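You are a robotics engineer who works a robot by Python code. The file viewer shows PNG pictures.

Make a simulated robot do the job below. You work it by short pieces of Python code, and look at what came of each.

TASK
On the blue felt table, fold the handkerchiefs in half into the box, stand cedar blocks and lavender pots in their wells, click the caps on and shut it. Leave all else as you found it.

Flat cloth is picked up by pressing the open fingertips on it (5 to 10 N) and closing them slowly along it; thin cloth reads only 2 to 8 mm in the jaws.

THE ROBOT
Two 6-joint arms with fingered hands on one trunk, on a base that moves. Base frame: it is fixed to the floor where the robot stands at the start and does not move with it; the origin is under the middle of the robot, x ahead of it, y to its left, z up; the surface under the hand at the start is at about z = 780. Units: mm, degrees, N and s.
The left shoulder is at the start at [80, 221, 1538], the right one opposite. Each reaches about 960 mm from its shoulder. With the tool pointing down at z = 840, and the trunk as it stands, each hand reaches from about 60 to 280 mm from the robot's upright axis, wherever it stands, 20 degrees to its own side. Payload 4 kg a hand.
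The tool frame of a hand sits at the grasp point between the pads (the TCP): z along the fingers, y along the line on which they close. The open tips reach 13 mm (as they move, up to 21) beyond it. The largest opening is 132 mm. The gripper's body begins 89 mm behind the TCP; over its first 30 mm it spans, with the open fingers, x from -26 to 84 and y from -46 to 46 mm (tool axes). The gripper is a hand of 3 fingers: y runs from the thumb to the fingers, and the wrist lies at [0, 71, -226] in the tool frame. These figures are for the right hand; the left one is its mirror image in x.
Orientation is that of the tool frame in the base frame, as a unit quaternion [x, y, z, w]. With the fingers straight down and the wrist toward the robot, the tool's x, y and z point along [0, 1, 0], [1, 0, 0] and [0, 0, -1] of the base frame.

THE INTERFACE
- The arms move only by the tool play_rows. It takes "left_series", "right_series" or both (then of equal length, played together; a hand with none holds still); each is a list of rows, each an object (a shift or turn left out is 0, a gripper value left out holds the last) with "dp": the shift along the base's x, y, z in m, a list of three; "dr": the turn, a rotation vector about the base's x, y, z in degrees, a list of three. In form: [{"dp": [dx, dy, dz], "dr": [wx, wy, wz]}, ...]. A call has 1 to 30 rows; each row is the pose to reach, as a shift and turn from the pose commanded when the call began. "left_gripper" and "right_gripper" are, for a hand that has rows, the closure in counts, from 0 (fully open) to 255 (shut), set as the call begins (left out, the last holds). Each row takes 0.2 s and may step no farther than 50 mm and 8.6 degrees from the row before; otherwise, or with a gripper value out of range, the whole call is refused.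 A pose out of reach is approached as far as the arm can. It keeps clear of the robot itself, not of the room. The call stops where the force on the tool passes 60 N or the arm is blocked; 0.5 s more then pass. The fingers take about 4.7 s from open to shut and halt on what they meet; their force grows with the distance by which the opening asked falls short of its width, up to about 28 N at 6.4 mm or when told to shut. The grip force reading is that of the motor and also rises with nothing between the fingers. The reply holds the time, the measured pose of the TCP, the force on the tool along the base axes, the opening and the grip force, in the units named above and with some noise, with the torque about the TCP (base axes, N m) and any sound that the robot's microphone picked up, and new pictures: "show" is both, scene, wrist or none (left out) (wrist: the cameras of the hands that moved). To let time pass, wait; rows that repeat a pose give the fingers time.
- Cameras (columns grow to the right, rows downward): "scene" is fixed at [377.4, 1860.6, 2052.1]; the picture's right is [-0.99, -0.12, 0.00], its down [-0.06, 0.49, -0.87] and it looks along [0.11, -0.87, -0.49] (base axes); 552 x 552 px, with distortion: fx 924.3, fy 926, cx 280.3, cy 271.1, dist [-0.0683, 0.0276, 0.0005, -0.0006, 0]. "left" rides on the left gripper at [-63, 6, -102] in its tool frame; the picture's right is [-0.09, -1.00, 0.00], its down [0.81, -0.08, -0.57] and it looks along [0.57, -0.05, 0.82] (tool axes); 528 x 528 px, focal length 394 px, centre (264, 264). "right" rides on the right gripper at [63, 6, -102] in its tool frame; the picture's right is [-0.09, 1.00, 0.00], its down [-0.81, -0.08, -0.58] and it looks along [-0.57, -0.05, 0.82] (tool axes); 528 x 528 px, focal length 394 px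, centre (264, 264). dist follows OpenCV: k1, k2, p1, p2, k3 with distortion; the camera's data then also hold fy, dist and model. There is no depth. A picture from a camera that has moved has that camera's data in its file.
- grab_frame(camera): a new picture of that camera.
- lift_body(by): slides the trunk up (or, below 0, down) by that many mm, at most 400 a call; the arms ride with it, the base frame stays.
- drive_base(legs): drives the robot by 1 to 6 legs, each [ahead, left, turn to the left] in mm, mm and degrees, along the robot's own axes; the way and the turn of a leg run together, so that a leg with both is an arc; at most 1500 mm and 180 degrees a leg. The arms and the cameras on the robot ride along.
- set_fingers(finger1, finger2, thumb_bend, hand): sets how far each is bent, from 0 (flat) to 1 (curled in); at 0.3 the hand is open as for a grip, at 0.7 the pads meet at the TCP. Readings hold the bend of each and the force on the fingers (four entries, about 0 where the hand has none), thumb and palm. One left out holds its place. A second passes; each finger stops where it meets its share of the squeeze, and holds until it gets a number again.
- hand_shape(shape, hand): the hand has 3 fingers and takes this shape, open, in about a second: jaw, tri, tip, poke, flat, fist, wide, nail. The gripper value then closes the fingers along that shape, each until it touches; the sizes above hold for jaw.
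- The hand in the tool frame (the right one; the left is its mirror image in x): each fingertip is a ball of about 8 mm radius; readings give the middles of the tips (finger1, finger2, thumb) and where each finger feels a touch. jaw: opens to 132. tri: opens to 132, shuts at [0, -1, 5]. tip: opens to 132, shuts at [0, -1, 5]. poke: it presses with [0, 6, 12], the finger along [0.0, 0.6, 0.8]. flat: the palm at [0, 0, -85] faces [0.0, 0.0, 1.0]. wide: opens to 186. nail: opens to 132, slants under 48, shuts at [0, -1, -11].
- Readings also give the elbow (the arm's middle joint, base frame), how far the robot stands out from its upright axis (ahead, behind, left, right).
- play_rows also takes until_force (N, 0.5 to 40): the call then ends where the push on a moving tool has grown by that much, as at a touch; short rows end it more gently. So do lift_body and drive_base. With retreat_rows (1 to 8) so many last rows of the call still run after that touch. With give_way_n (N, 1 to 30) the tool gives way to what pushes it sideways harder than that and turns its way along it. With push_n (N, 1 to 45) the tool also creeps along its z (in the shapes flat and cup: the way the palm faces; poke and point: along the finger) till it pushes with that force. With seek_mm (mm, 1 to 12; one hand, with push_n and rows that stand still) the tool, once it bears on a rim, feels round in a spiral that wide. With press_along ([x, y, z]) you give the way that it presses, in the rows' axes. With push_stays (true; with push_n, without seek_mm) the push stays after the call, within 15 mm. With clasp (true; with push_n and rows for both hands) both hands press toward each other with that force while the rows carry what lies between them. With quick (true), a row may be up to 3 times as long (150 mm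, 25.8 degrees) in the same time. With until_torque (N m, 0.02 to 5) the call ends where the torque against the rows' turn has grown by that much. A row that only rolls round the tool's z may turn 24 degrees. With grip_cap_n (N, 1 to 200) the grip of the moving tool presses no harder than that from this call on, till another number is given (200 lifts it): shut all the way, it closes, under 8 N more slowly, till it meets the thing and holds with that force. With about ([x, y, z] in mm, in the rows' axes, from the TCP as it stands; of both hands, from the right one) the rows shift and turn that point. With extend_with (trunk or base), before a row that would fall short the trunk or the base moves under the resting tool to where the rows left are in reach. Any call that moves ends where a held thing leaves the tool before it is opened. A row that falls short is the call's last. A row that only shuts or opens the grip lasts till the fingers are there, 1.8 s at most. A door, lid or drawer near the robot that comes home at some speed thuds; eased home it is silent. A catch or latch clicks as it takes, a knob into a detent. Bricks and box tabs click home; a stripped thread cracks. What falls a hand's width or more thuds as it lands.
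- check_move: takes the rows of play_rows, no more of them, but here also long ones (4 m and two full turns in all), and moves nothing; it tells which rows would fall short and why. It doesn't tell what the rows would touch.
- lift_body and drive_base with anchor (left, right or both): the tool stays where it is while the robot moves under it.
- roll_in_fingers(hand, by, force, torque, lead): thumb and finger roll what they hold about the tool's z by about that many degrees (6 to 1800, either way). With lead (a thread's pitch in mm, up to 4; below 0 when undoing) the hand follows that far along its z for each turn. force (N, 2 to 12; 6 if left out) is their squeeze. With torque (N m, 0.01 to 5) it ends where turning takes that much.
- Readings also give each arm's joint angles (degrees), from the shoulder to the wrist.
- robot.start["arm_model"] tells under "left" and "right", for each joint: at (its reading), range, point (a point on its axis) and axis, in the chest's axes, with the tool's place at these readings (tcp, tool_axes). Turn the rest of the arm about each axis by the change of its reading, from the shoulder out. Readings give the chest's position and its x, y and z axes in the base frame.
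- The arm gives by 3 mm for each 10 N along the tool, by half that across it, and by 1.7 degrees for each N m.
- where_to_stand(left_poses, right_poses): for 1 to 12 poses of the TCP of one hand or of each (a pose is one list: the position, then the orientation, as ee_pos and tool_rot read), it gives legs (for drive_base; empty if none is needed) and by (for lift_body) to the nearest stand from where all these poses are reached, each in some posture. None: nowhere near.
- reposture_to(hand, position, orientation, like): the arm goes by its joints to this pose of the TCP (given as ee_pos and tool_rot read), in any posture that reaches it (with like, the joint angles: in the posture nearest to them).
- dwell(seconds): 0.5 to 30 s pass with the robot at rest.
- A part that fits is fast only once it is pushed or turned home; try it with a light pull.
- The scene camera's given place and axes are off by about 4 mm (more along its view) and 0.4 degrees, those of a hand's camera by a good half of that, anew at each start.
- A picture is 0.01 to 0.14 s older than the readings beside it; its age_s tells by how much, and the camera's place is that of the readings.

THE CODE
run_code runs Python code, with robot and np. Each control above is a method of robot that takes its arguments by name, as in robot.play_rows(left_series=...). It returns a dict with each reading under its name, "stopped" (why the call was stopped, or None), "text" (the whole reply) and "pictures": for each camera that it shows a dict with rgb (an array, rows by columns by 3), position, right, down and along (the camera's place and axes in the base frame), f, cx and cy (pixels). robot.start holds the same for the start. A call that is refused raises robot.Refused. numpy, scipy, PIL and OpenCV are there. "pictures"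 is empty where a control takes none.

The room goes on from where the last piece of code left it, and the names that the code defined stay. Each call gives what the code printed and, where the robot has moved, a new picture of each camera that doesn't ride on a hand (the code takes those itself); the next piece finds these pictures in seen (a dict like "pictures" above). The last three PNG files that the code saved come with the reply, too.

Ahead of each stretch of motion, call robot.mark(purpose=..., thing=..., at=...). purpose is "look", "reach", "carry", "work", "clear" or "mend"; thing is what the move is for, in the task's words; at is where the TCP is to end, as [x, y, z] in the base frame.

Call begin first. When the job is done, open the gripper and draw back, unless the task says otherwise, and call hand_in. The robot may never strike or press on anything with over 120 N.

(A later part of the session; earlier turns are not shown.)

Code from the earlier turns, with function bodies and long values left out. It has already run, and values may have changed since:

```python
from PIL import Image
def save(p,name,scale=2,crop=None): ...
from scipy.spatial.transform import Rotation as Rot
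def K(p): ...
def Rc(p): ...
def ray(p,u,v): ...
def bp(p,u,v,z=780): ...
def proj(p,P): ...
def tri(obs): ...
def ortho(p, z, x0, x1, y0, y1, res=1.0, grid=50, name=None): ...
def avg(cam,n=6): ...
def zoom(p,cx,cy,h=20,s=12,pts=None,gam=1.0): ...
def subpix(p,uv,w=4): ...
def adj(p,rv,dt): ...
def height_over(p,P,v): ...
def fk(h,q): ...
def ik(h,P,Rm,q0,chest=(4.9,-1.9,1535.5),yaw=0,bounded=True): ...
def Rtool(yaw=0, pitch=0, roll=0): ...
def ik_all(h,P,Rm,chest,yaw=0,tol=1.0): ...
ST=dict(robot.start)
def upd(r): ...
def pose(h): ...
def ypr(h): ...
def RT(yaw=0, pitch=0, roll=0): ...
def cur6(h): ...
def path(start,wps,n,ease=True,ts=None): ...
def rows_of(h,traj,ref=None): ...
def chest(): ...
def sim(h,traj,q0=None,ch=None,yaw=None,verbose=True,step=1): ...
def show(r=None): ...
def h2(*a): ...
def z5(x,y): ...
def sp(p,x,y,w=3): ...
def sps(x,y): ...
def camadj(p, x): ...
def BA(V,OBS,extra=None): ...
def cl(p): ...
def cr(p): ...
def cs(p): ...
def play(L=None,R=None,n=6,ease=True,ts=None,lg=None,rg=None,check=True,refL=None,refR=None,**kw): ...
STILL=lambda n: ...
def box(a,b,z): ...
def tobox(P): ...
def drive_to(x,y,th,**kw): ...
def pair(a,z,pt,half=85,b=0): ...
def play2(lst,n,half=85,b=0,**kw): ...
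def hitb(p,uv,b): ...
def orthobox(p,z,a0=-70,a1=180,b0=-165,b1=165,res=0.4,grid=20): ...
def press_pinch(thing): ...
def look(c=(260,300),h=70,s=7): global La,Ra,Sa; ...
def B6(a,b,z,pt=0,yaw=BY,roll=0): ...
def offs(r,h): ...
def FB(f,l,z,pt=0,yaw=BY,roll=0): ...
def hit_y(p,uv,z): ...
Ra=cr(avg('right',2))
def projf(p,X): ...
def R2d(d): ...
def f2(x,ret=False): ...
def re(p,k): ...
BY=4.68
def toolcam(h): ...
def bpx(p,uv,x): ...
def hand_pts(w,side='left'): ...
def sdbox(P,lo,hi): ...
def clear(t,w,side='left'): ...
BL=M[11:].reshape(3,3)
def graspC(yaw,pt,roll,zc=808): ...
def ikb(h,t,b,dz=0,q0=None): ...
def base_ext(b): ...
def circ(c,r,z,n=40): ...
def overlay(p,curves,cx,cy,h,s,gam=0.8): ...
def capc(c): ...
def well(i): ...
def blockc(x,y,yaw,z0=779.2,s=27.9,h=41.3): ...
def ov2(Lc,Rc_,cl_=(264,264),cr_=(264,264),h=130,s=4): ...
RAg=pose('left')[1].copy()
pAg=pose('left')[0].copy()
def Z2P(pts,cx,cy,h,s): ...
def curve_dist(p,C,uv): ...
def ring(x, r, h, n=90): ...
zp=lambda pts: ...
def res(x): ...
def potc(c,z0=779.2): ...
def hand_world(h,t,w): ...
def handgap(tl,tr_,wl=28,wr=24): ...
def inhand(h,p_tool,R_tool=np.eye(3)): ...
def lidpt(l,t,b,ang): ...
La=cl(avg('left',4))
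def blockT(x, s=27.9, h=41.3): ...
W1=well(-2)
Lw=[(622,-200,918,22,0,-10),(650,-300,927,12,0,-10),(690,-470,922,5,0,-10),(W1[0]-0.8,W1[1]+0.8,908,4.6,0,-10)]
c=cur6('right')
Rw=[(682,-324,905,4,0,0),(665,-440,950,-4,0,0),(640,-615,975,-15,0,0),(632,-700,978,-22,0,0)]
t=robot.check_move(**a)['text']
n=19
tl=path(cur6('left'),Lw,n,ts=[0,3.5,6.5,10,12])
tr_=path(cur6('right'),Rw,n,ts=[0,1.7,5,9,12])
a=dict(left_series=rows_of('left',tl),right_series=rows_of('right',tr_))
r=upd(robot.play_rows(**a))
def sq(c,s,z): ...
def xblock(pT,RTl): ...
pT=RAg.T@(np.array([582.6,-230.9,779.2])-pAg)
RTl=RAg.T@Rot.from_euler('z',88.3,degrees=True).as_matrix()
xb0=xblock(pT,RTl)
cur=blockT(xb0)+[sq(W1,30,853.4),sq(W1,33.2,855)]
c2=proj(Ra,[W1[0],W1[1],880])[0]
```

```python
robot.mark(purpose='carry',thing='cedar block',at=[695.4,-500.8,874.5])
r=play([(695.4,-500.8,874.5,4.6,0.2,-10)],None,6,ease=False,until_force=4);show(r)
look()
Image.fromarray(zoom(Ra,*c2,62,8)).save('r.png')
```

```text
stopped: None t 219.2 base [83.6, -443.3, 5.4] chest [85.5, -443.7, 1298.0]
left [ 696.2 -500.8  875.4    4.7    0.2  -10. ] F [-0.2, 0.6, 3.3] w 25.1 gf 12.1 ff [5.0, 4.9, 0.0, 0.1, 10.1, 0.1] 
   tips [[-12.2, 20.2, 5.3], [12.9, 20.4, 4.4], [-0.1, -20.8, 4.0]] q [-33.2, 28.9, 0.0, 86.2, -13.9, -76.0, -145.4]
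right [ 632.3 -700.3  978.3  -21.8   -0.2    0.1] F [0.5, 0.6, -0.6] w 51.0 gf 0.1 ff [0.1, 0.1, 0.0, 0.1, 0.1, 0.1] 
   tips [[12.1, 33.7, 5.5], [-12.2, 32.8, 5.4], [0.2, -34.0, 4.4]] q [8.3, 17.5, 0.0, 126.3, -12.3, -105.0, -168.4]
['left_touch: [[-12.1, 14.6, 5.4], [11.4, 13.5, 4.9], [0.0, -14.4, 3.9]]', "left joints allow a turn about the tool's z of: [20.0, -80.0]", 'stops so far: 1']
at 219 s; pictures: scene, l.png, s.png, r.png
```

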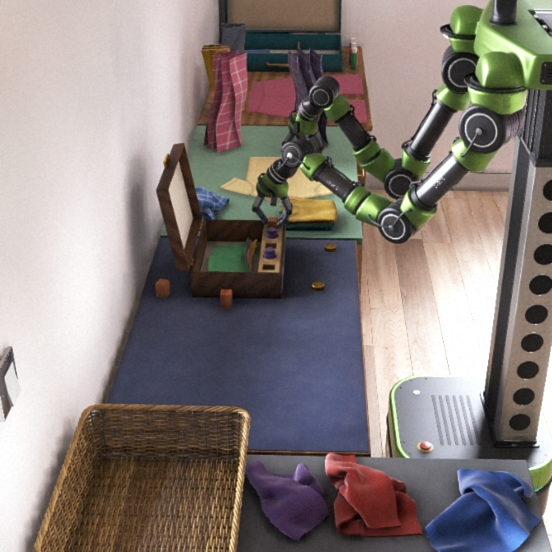

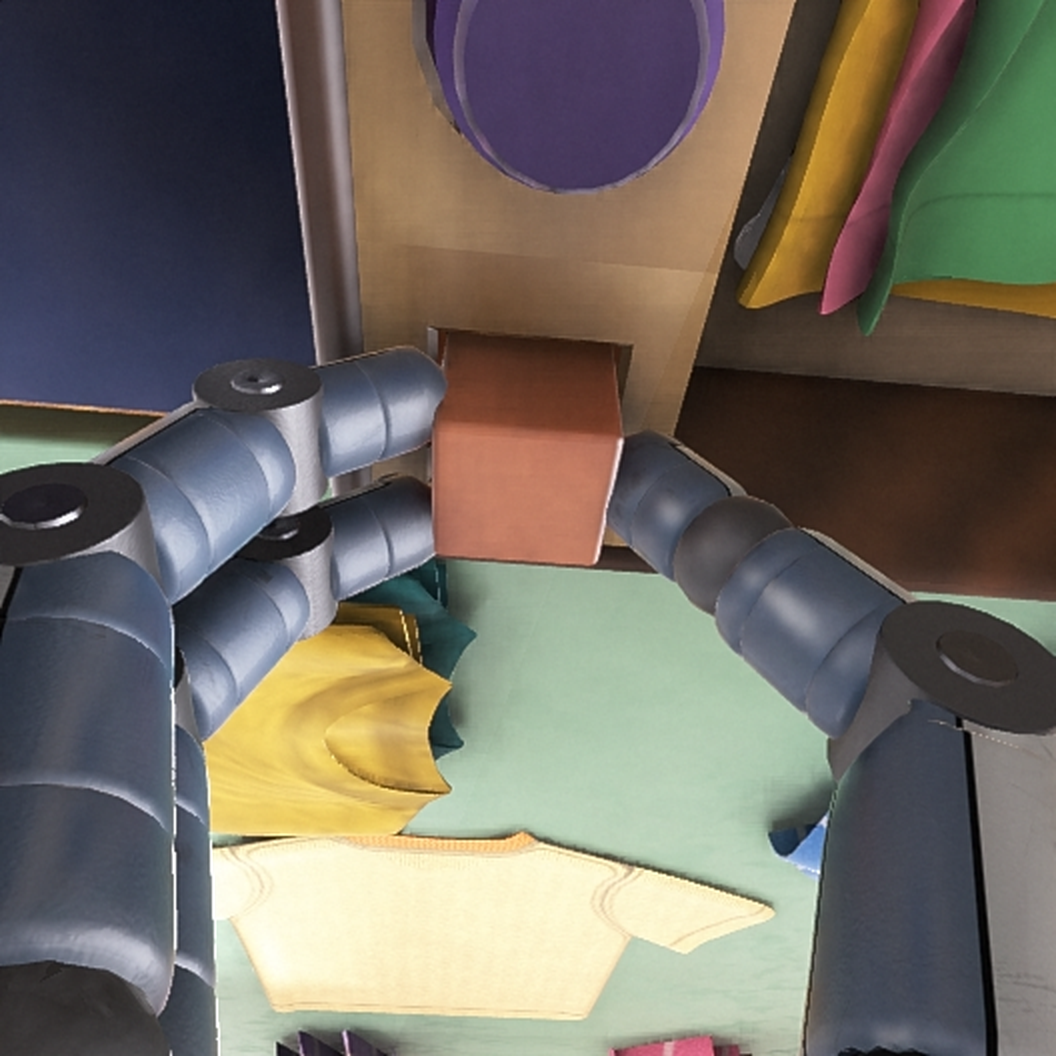

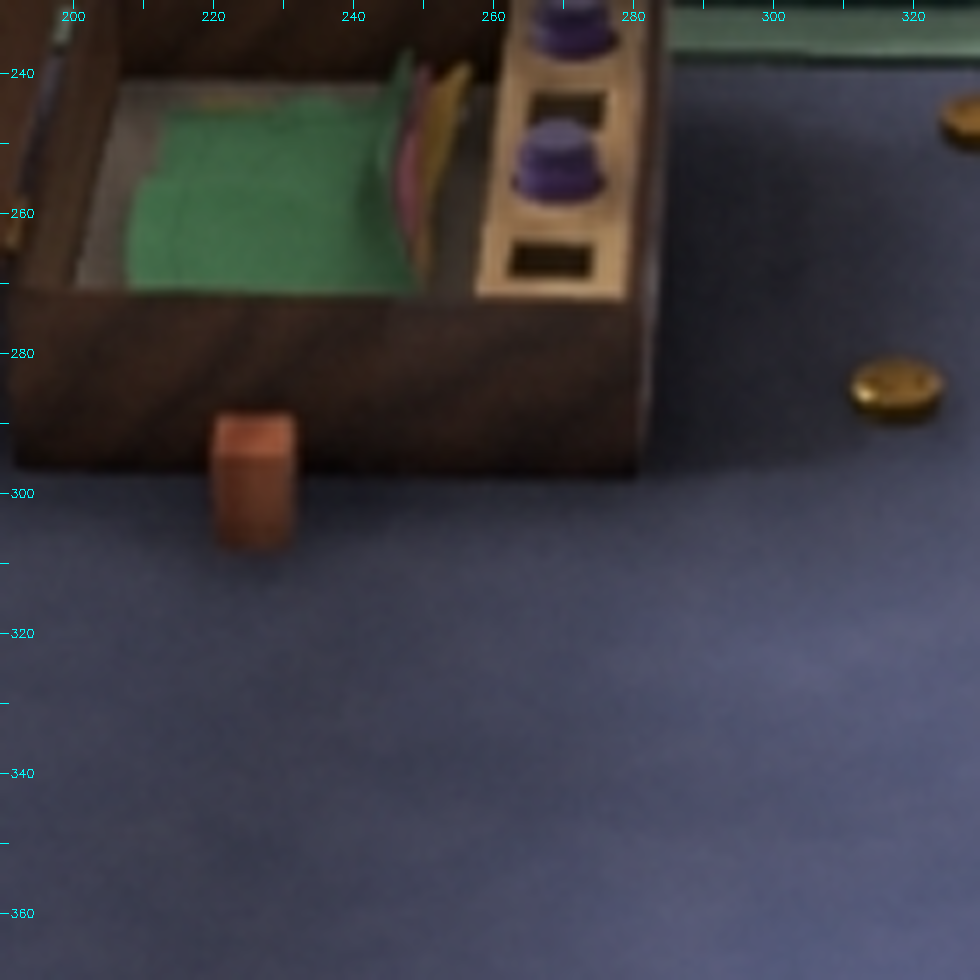

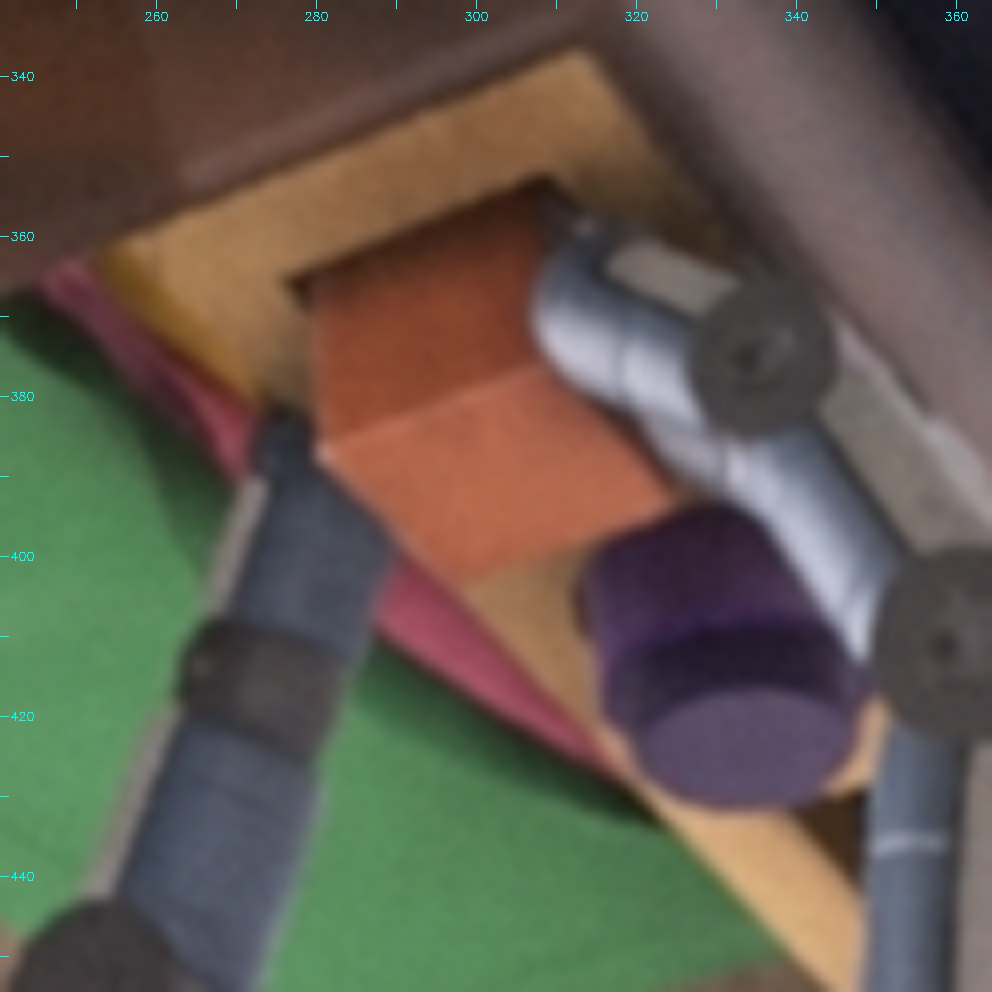

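```python
def carry_pose(t,b0,b1):
    d=np.array(t[:2])-b0[:2];v=R2d(b1[2]-b0[2])@d+b1[:2]
    return np.r_[v,t[2],t[3]+b1[2]-b0[2],t[4],t[5]]
def arc(b0,b1,n=10):
    b0=np.array(b0,float);b1=np.array(b1,float);d=b1[2]-b0[2];a=np.radians(b0[2]+d/2)
    v=np.array([[np.cos(a),np.sin(a)],[-np.sin(a),np.cos(a)]])@(b1[:2]-b0[:2])/np.sinc(np.radians(d)/2/np.pi)
    out=[]
    for s in np.linspace(0,1,n+1):
        out.append(np.r_[b0[:2]+R2d(b0[2]+d*s/2)@v*s*np.sinc(np.radians(d*s)/2/np.pi),b0[2]+d*s])
    return out
b0=np.array(ST['robot x, y, heading']);b1=np.array([95,0,-25.])
pre=carry_pose((773,-170,972,5.9,0,0),b1,b0);print(pre)
for b in arc(b0,b1,6):
    t=carry_pose(pre,b0,b);tr=carry_pose(cur6('right'),b0,b);print(b.round(),t.round(),clear(t,44),tr.round())
Lw=[(696,-498,903,5,0,-9),(715,-420,945,14,0,-6),tuple(pre)]
tl=path(cur6('left'),Lw,10,ts=[0,2,5,10]);sim('left',tl);print([min(clear(t,44).values()) for t in tl])
```

```text
[ 754.4 -246.8  972.    36.3    0.     0. ]
[  84. -443.    5.] [ 754. -247.  972.   36.    0.    0.] {'wall': np.float64(207.2), 'box': np.float64(100.0), 'lid': np.float64(98.8), 'table': np.float64(178.7)} [ 632. -700.  978.  -22.   -0.    0.]
[  69. -370.    0.] [ 755. -234.  972.   31.    0.    0.] {'wall': np.float64(203.6), 'box': np.float64(100.0), 'lid': np.float64(95.5), 'table': np.float64(178.7)} [ 593. -674.  978.  -27.   -0.    0.]
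[  61. -296.   -5.] [ 756. -220.  972.   26.    0.    0.] {'wall': np.float64(199.2), 'box': np.float64(100.0), 'lid': np.float64(92.3), 'table': np.float64(178.7)} [ 556. -645.  978.  -32.   -0.    0.]
[  60. -221.  -10.] [ 759. -207.  972.   21.    0.    0.] {'wall': np.float64(194.0), 'box': np.float64(100.0), 'lid': np.float64(89.0), 'table': np.float64(178.7)} [ 522. -613.  978.  -37.   -0.    0.]
[  65. -146.  -15.] [ 762. -194.  972.   16.    0.    0.] {'wall': np.float64(188.1), 'box': np.float64(100.1), 'lid': np.float64(85.9), 'table': np.float64(178.7)} [ 491. -577.  978.  -42.   -0.    0.]
[ 77. -72. -20.] [ 767. -182.  972.   11.    0.    0.] {'wall': np.float64(181.6), 'box': np.float64(101.7), 'lid': np.float64(82.8), 'table': np.float64(178.7)} [ 463. -540.  978.  -47.   -0.    0.]
[ 95.   0. -25.] [ 773. -170.  972.    6.    0.    0.] {'wall': np.float64(174.4), 'box': np.float64(105.0), 'lid': np.float64(79.8), 'table': np.float64(178.7)} [ 438. -499.  978.  -52.   -0.    0.]
left
[[ 696 -500  885    5    0  -10  -33   30   86  -14  -77 -146    0]
 [ 696 -499  897    5    0   -9  -33   31   87  -14  -79 -146    0]
 [ 697 -491  912    6    0   -9  -33   32   88  -15  -82 -147    0]
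 [ 705 -460  930    9    0   -7  -30   32   90  -16  -85 -147    0]
 [ 715 -420  945   14    0   -6  -27   33   92  -18  -88 -148    0]
 [ 724 -383  955   19    0   -5  -24   34   92  -20  -91 -148    0]
 [ 733 -344  963   23    0   -3  -21   35   92  -22  -92 -148    0]
 [ 741 -307  968   28    0   -2  -18   36   91  -24  -94 -147    0]
 [ 748 -274  971   33    0   -1  -15   37   89  -25  -94 -147    0]
 [ 754 -247  972   36    0    0  -13   39   87  -27  -94 -146    0]]
[np.float64(11.0), np.float64(23.3), np.float64(38.6), np.float64(57.0), np.float64(71.8), np.float64(81.7), np.float64(90.1), np.float64(95.9), np.float64(99.0), np.float64(98.8)]
at 219 s; pictures: none, as the robot has not moved
```

```python
robot.mark(purpose='clear',thing='cedar block',at=[696.,-501.,878.])
c=cur6('left')
r=play([tuple(c+[0,0,0.5,0,0,0]),tuple(c+[0,0,2,0,0,0])],None,2,ease=False,ts=[0,1,2],lg=172)
robot.mark(purpose='reach',thing='cedar block',at=[773.,-170.,882.])
r=play(Lw,None,10,ts=[0,2,5,10]);show(r)
r=drive_to(95,0,-25);show(r)
look()
```

```text
stopped: None t 223.8 base [83.6, -443.3, 5.4] chest [86.0, -443.2, 1298.0]
left [ 753.9 -246.4  972.8   36.3   -0.     0.3] F [0.3, 0.4, 0.8] w 43.2 gf 0.0 ff [0.1, 0.0, 0.1, 0.0, 0.1, 0.0] 
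   tips [[-12.4, 28.6, 5.4], [11.5, 29.7, 4.8], [-0.5, -31.1, 3.6]] q [-13.0, 38.1, 0.0, 88.6, -26.6, -94.9, -146.2]
right [ 632.3 -700.   978.4  -21.8   -0.2    0.1] F [0.5, 0.5, -0.6] w 51.0 gf 0.0 ff [0.1, 0.0, 0.0, 0.0, 0.1, 0.1] 
   tips [[12.1, 33.7, 5.5], [-12.2, 32.8, 5.4], [0.2, -34.0, 4.4]] q [8.3, 17.5, 0.0, 126.4, -12.3, -105.1, -168.4]
["left joints allow a turn about the tool's z of: [30.0, -50.0]", 'stops so far: 1']
stopped: None t 227.0 base [93.4, -2.2, -25.2] chest [95.5, -4.9, 1298.0]
left [ 769.7 -179.   972.9    5.4    0.     0.2] F [0.4, 0.3, -0.3] w 43.2 gf 0.1 ff [0.1, 0.0, 0.1, 0.0, 0.0, 0.0] 
   tips [[-12.4, 28.6, 5.4], [11.5, 29.7, 4.8], [-0.5, -31.1, 3.6]] q [-13.0, 38.1, 0.0, 88.6, -26.7, -94.9, -146.2]
right [ 432.8 -505.7  978.7  -52.6   -0.1    0.1] F [0.6, 0.1, -0.4] w 51.0 gf 0.1 ff [0.1, 0.0, 0.0, 0.1, 0.0, 0.1] 
   tips [[12.1, 33.7, 5.5], [-12.2, 32.8, 5.4], [0.2, -34.0, 4.4]] q [8.3, 17.5, 0.0, 126.4, -12.3, -105.1, -168.4]
['stops so far: 1']
at 227 s; pictures: scene, l.png, r.png, s.png
```

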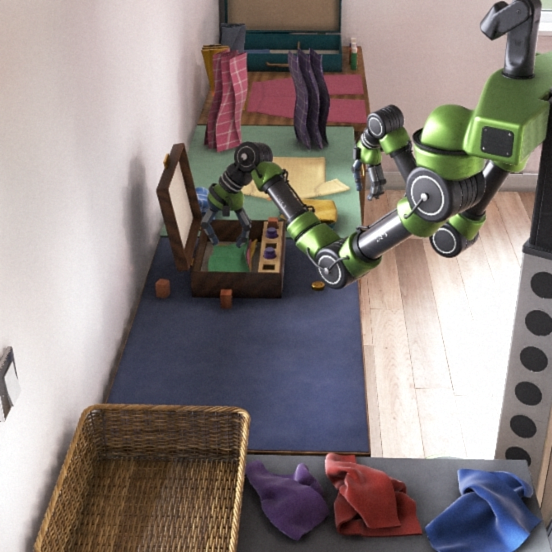

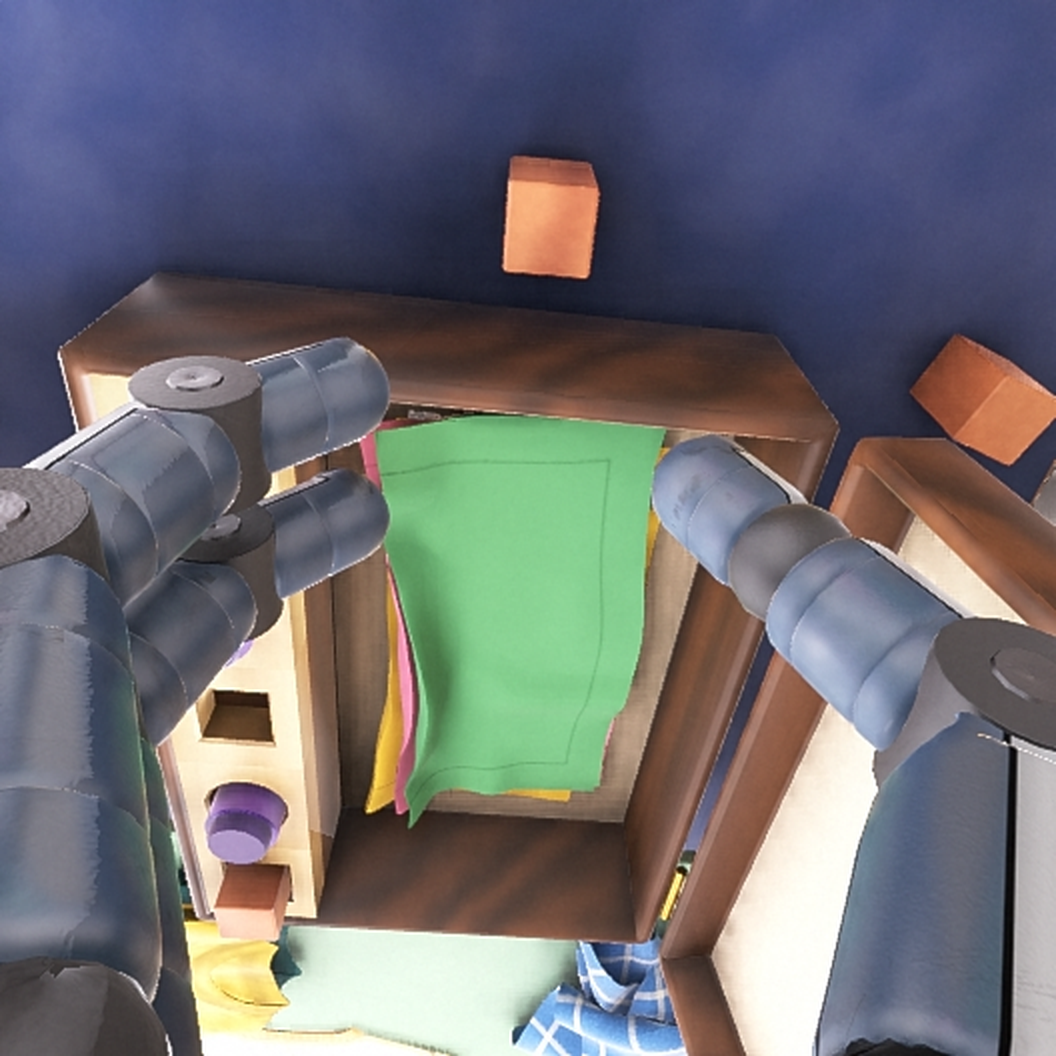

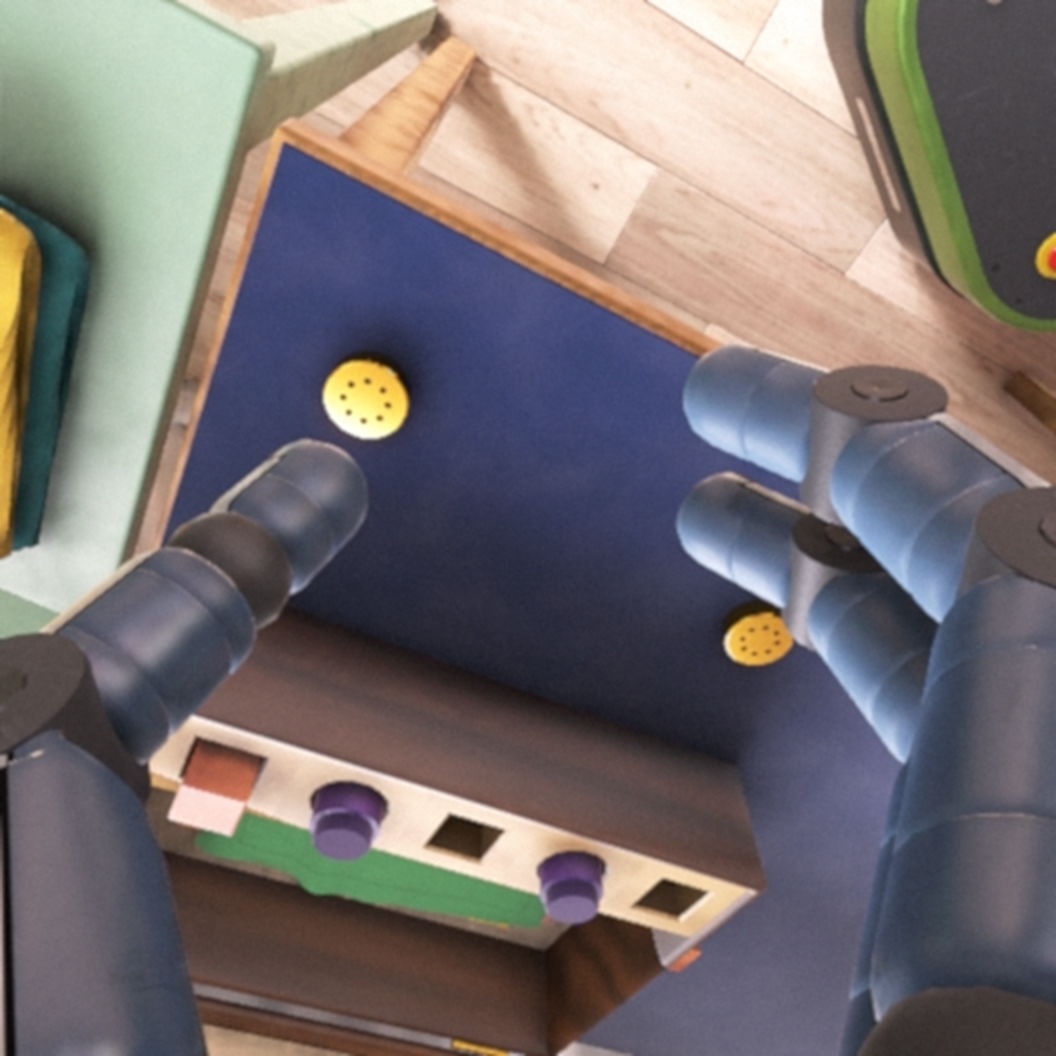

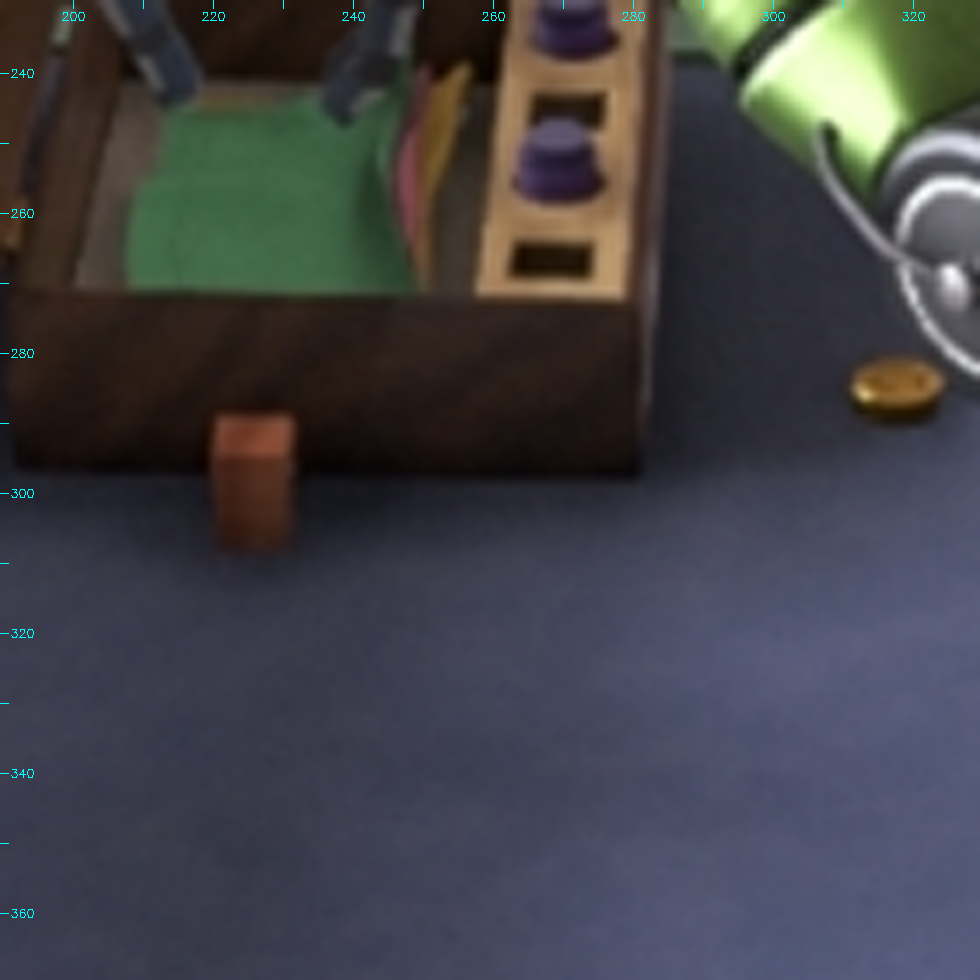

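```python
print(ST['left_elbow'],ST['right_elbow'])
r=upd(robot.lift_body(by=-90));show(r);print(ST['left_elbow'],ST['right_elbow'])
look()
Bk=BL[1];cA=proj(La,[Bk[0],Bk[1],800])[0]
ov2(blockc(*Bk),None,cA,None,62,8)
```

```text
[464.0, -1.0, 1026.0] [194.0, -320.0, 952.0]
stopped: None t 228.6 base [93.4, -2.3, -25.2] chest [95.5, -5.8, 1208.1]
left [ 770.1 -179.7  883.5    5.4    0.     0.2] F [0.8, 0.5, 0.3] w 43.2 gf 0.1 ff [0.0, 0.1, 0.0, 0.1, 0.0, 0.0] 
   tips [[-12.4, 28.6, 5.4], [11.5, 29.7, 4.8], [-0.5, -31.1, 3.6]] q [-13.0, 38.2, 0.0, 88.6, -26.7, -94.9, -146.3]
right [ 433.3 -506.4  889.3  -52.7   -0.1    0.1] F [0.7, 0.8, -0.1] w 51.0 gf 0.0 ff [0.1, 0.0, 0.1, 0.0, 0.0, 0.0] 
   tips [[12.1, 33.7, 5.5], [-12.2, 32.8, 5.4], [0.2, -34.0, 4.4]] q [8.3, 17.7, 0.0, 126.4, -12.4, -105.2, -168.4]
['stops so far: 1']
[464.0, -1.0, 937.0] [194.0, -320.0, 862.0]
at 229 s; pictures: scene, r.png, s.png, l.png
```

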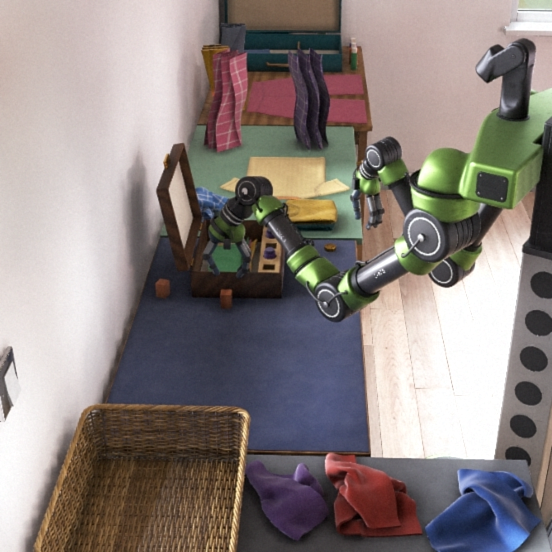

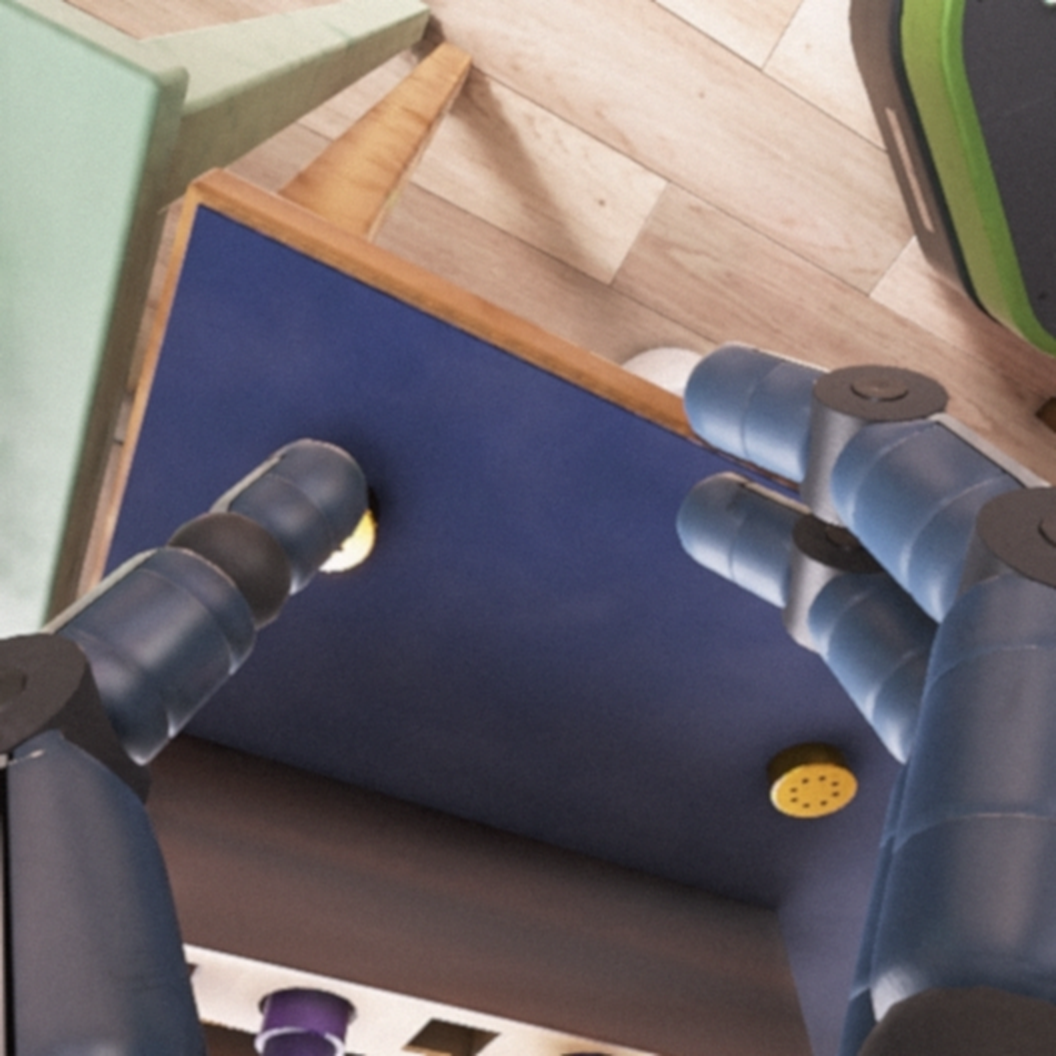

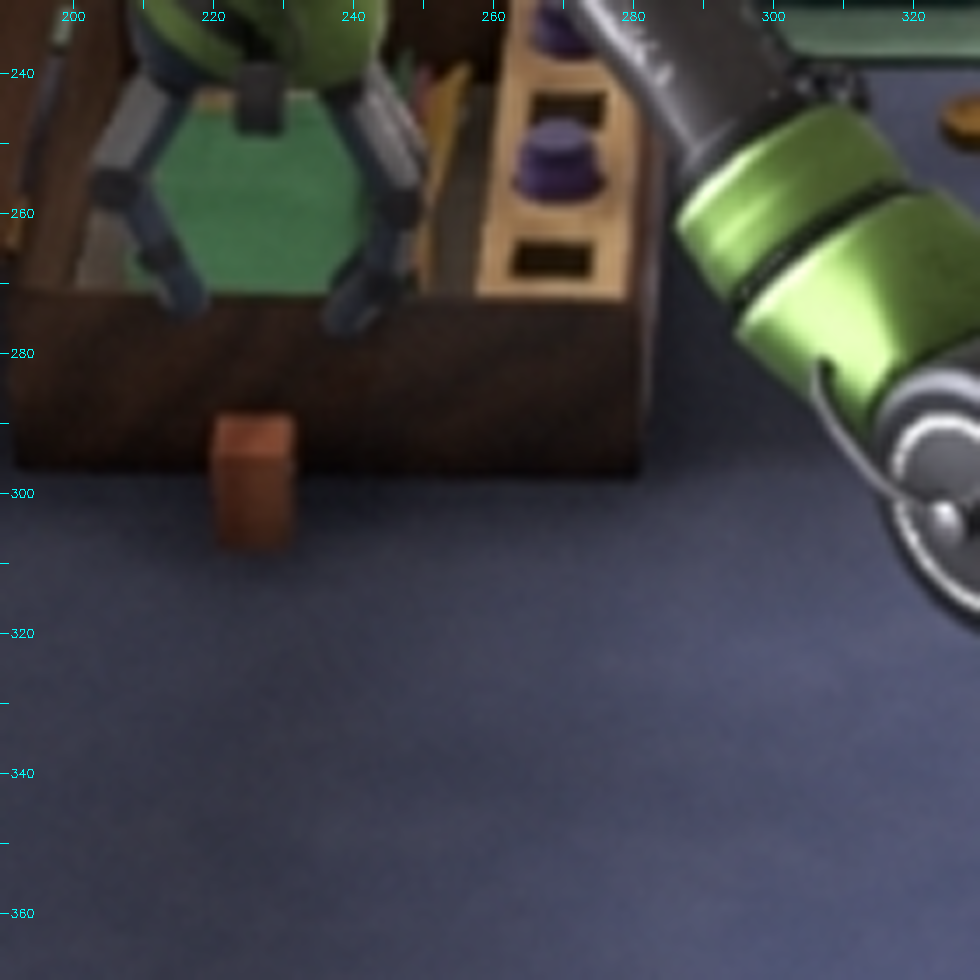

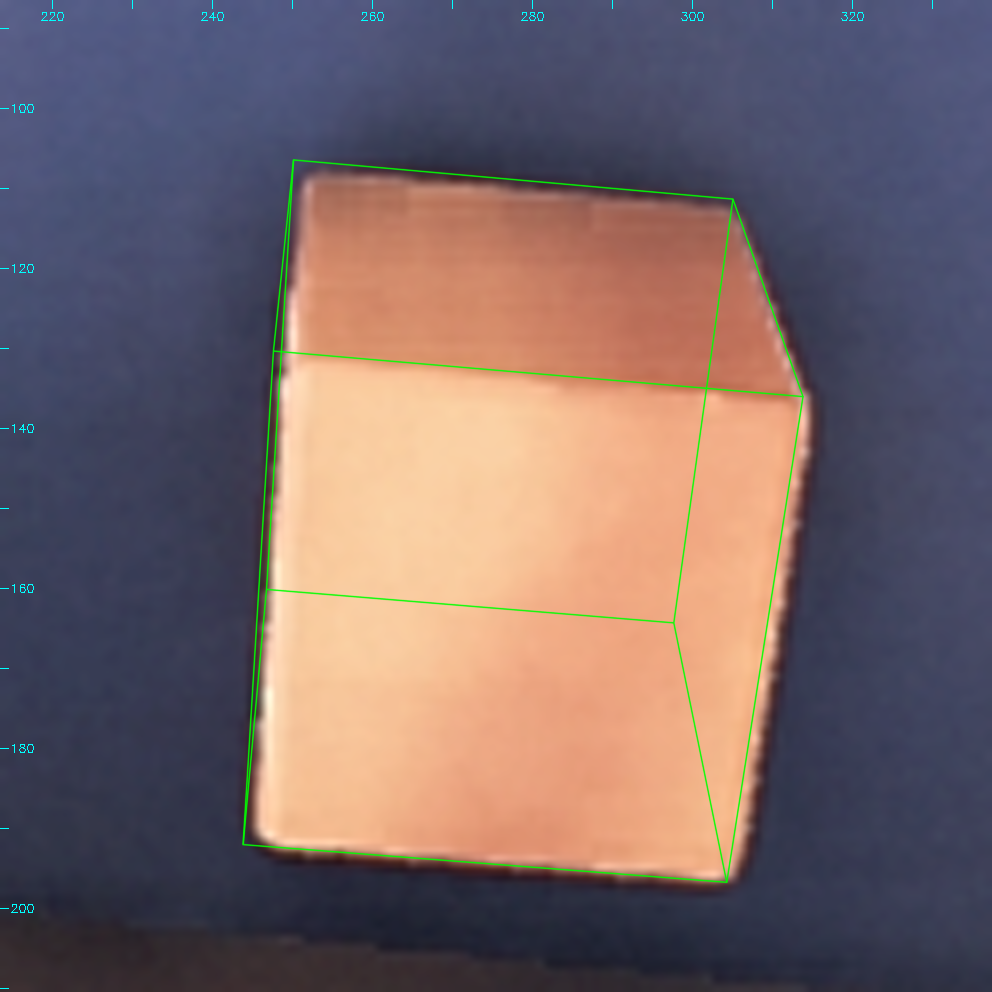

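```python
gB=(778.2,-176.0,817.3,6.0,0,0)
Lw=[(777.5,-176.3,850,6,0,0),gB]
tl=path(cur6('left'),Lw,6);print([min(clear(t,44).values()) for t in tl])
robot.mark(purpose='reach',thing='cedar block',at=list(gB[:3]))
r=play(Lw,None,6)
r=upd(robot.play_rows(left_series=STILL(1),left_gripper=255,grip_cap_n=14));show(r)
look()
RBg=pose('left')[1].copy();pBg=pose('left')[0].copy()
ov2(blockc(778.3,-176.0,6.1),None,(264,214),None,83,6)
```

```text
[np.float64(18.8), np.float64(16.9), np.float64(17.3), np.float64(17.1), np.float64(16.9), np.float64(16.6)]
stopped: None t 232.6 base [93.4, -2.2, -25.2] chest [95.0, -5.5, 1208.0]
left [ 777.5 -176.2  816.3    5.9    0.     0.3] F [0.8, 0.4, 0.9] w 24.6 gf 14.2 ff [6.4, 6.3, 0.0, 0.1, 12.8, 0.0] 
   tips [[-11.6, 19.6, 4.9], [11.5, 19.5, 5.8], [-0.7, -19.6, 3.2]] q [-12.3, 34.3, 0.0, 83.2, -26.5, -86.6, -142.3]
right [ 432.9 -506.1  888.4  -52.6   -0.2    0.1] F [0.5, 0.3, -0.2] w 51.0 gf 0.2 ff [0.0, 0.1, 0.1, 0.1, 0.0, 0.0] 
   tips [[12.1, 33.7, 5.5], [-12.2, 32.8, 5.4], [0.2, -34.0, 4.4]] q [8.3, 17.6, 0.0, 126.3, -12.4, -105.1, -168.4]
['left_mean force: [0.43, 0.46, 1.0]', 'left_touch: [[-10.5, 14.1, 4.7], [12.1, 14.8, 4.6], [0.1, -13.2, 4.0]]', 'right_mean force: [0.47, 0.42, -0.08]', "left joints allow a turn about the tool's z of: [30.0, -60.0]", 'stops so far: 1']
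at 233 s; pictures: scene, r.png, s.png, l.png
```

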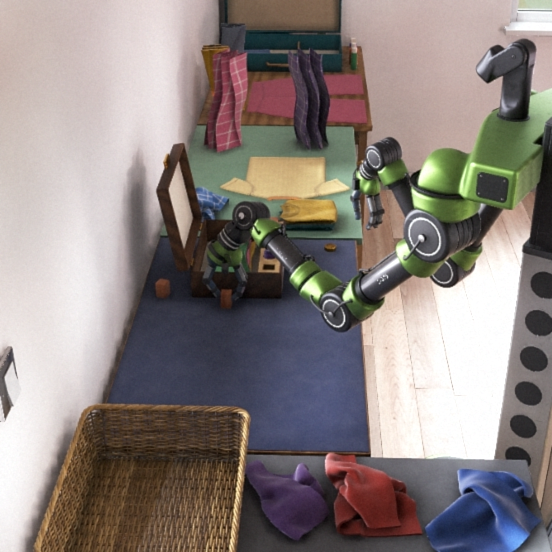

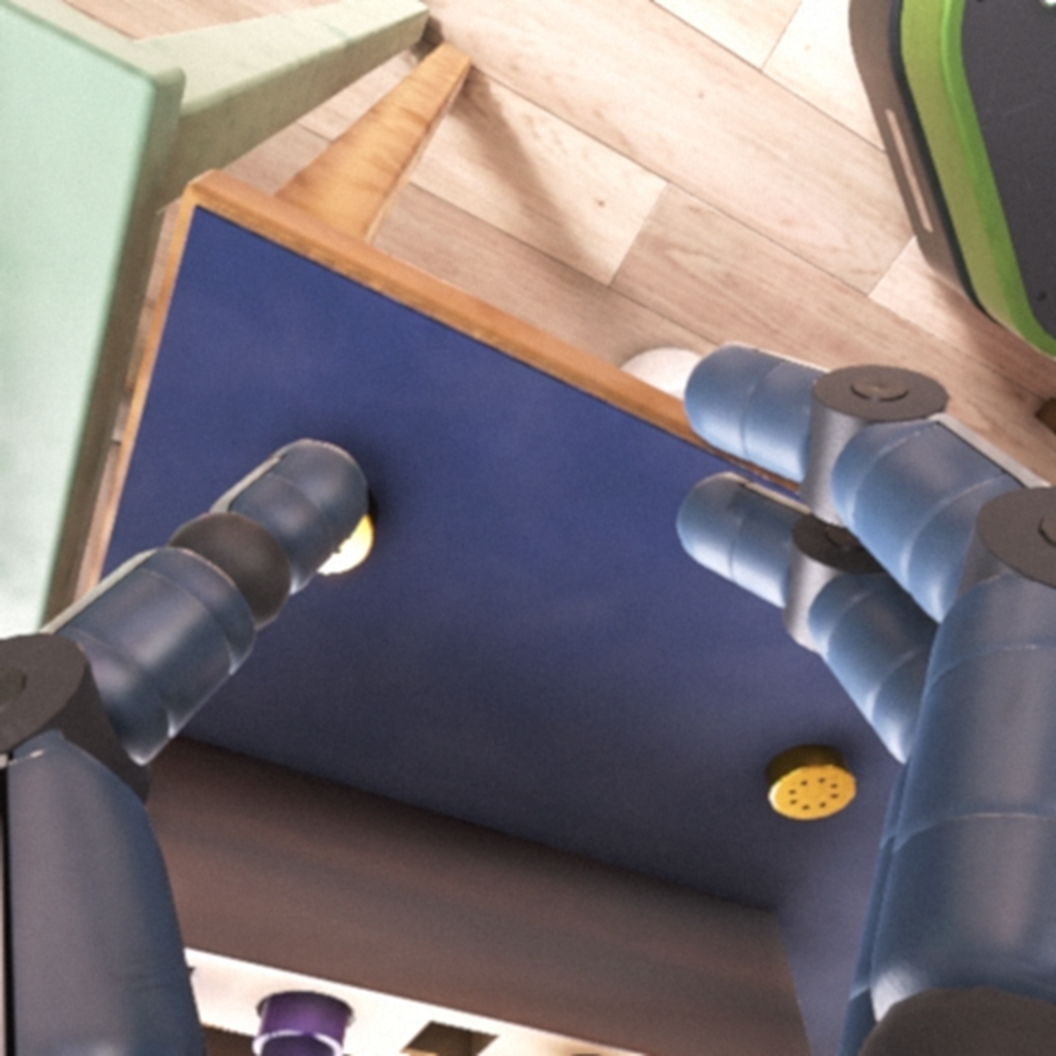

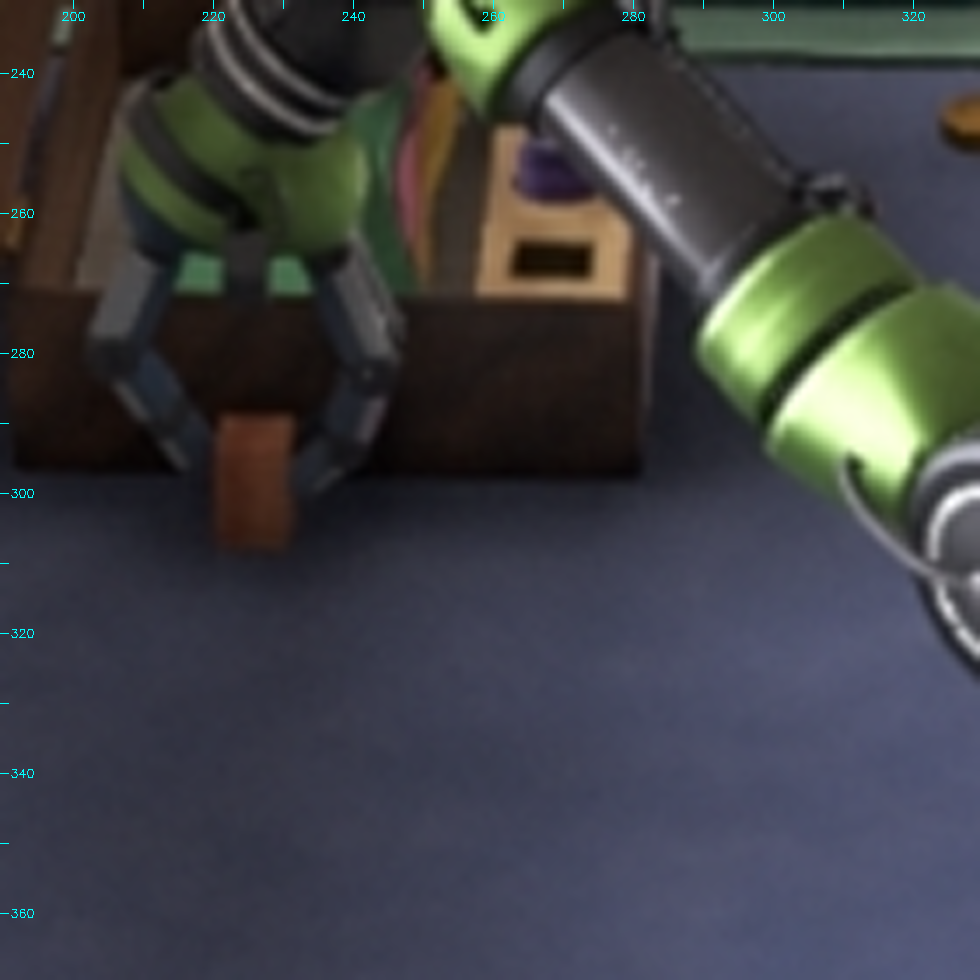

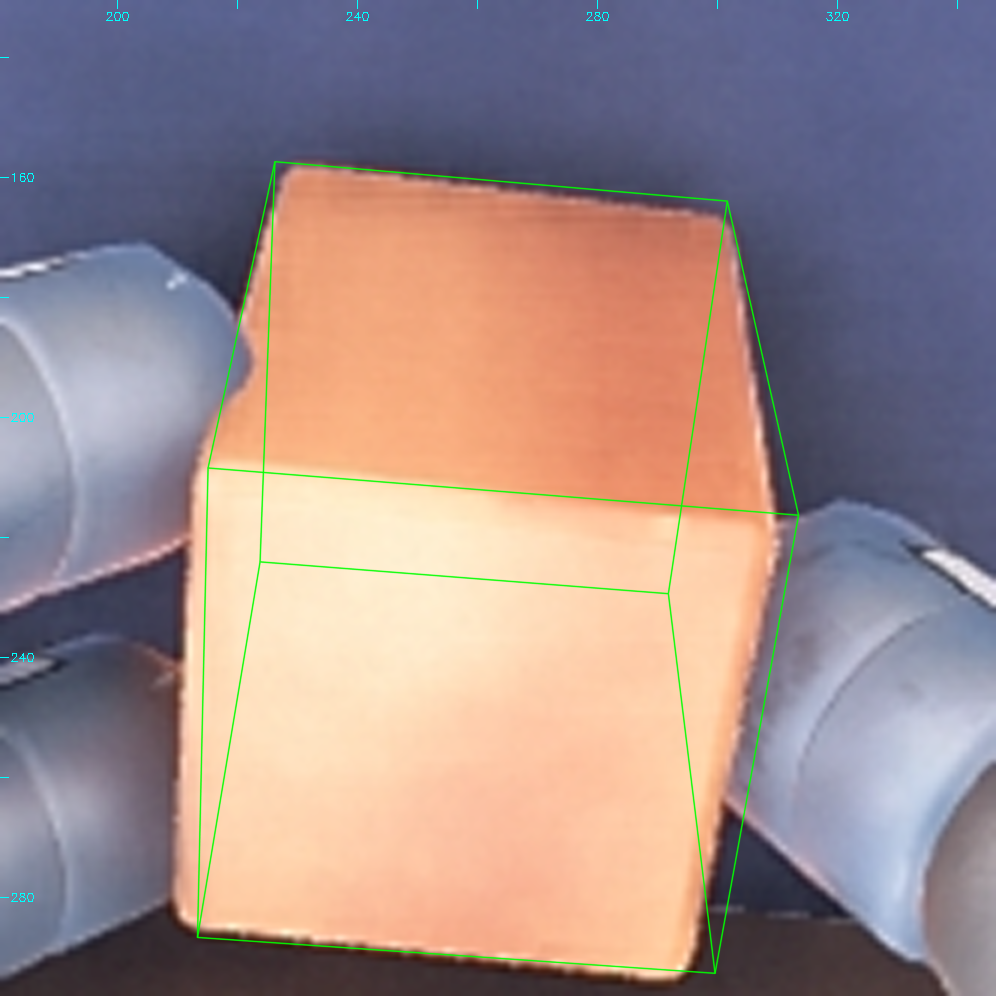

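```python
W3c=well(0)
Lw=[(776,-173,870,6,0,0),(765,-200,915,5.7,-0.4,0),(722,-325,922,5.5,-1,0),(W3c[0]+0.8,W3c[1],906,5.3,-1.3,0)]
tl=path(cur6('left'),Lw,13);print(tl.round());sim('left',tl,step=3)
robot.mark(purpose='carry',thing='cedar block',at=[float(x) for x in Lw[-1][:3]])
r=play(Lw,None,13);show(r)
look()
pT=RBg.T@(np.array([778.3,-176.2,779.2])-pBg);RTl=RBg.T@Rot.from_euler('z',5.3,degrees=True).as_matrix()@Rot.from_euler('y',-1.3,degrees=True).as_matrix()
xb0=xblock(pT,RTl);print(xb0,W3c)
cur=blockT(xb0)+[sq(W3c,30,853.4),sq(W3c,33.2,855)]
Image.fromarray(overlay(La,cur,264,210,100,5,gam=1.2)).save('l.png')
c2=proj(Ra,[W3c[0],W3c[1],860])[0];print(c2)
Image.fromarray(overlay(Ra,cur,*c2,62,8)).save('r.png')
```

```text
[[ 777. -174.  833.    6.    0.    0.]
 [ 777. -173.  853.    6.    0.    0.]
 [ 776. -173.  874.    6.   -0.    0.]
 [ 771. -184.  901.    6.   -0.    0.]
 [ 764. -202.  915.    6.   -0.    0.]
 [ 757. -225.  918.    6.   -1.    0.]
 [ 748. -253.  920.    6.   -1.    0.]
 [ 738. -283.  921.    6.   -1.    0.]
 [ 728. -311.  922.    6.   -1.    0.]
 [ 718. -334.  921.    5.   -1.    0.]
 [ 707. -353.  917.    5.   -1.    0.]
 [ 696. -369.  911.    5.   -1.    0.]
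 [ 687. -382.  906.    5.   -1.    0.]]
left
[[ 777 -174  833    6    0    0  -12   36   83  -26  -88 -143    0]
 [ 771 -184  901    6    0    0  -13   41   87  -27  -96 -146    0]
 [ 748 -253  920    6   -1    0  -20   47   79  -30  -97 -141    0]
 [ 718 -334  921    5   -1    0  -27   53   66  -32  -95 -133    0]
 [ 687 -382  906    5   -1    0  -31   56   58  -33  -93 -126    0]]
stopped: None t 235.8 base [93.4, -2.3, -25.2] chest [94.8, -6.4, 1208.0]
left [ 687.4 -382.5  906.2    5.5   -1.1   -0.2] F [0.0, 0.4, 0.8] w 24.3 gf 14.0 ff [6.8, 6.2, 0.0, 0.0, 13.0, 0.0] 
   tips [[-11.6, 19.6, 4.9], [11.5, 19.5, 5.8], [-0.7, -19.6, 3.2]] q [-31.3, 55.0, 0.0, 60.3, -33.9, -93.4, -126.4]
right [ 432.3 -506.5  888.3  -52.6   -0.2    0.1] F [0.5, 0.1, 0.1] w 51.0 gf 0.1 ff [0.1, 0.0, 0.1, 0.0, 0.0, 0.0] 
   tips [[12.1, 33.7, 5.5], [-12.2, 32.8, 5.4], [0.2, -34.0, 4.4]] q [8.3, 17.5, 0.0, 126.4, -12.4, -105.1, -168.4]
['left_touch: [[-11.1, 13.8, 4.8], [11.4, 14.9, 4.7], [0.2, -13.2, 4.5]]', "left joints allow a turn about the tool's z of: [50.0, -50.0]", 'stops so far: 1']
[ 687.5 -382.9  869.1   -0.5   -0.2    4.9] [ 686.6 -381.6    0. ]
[225.1 530.1]
at 236 s; pictures: scene, s.png, l.png, r.png
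```

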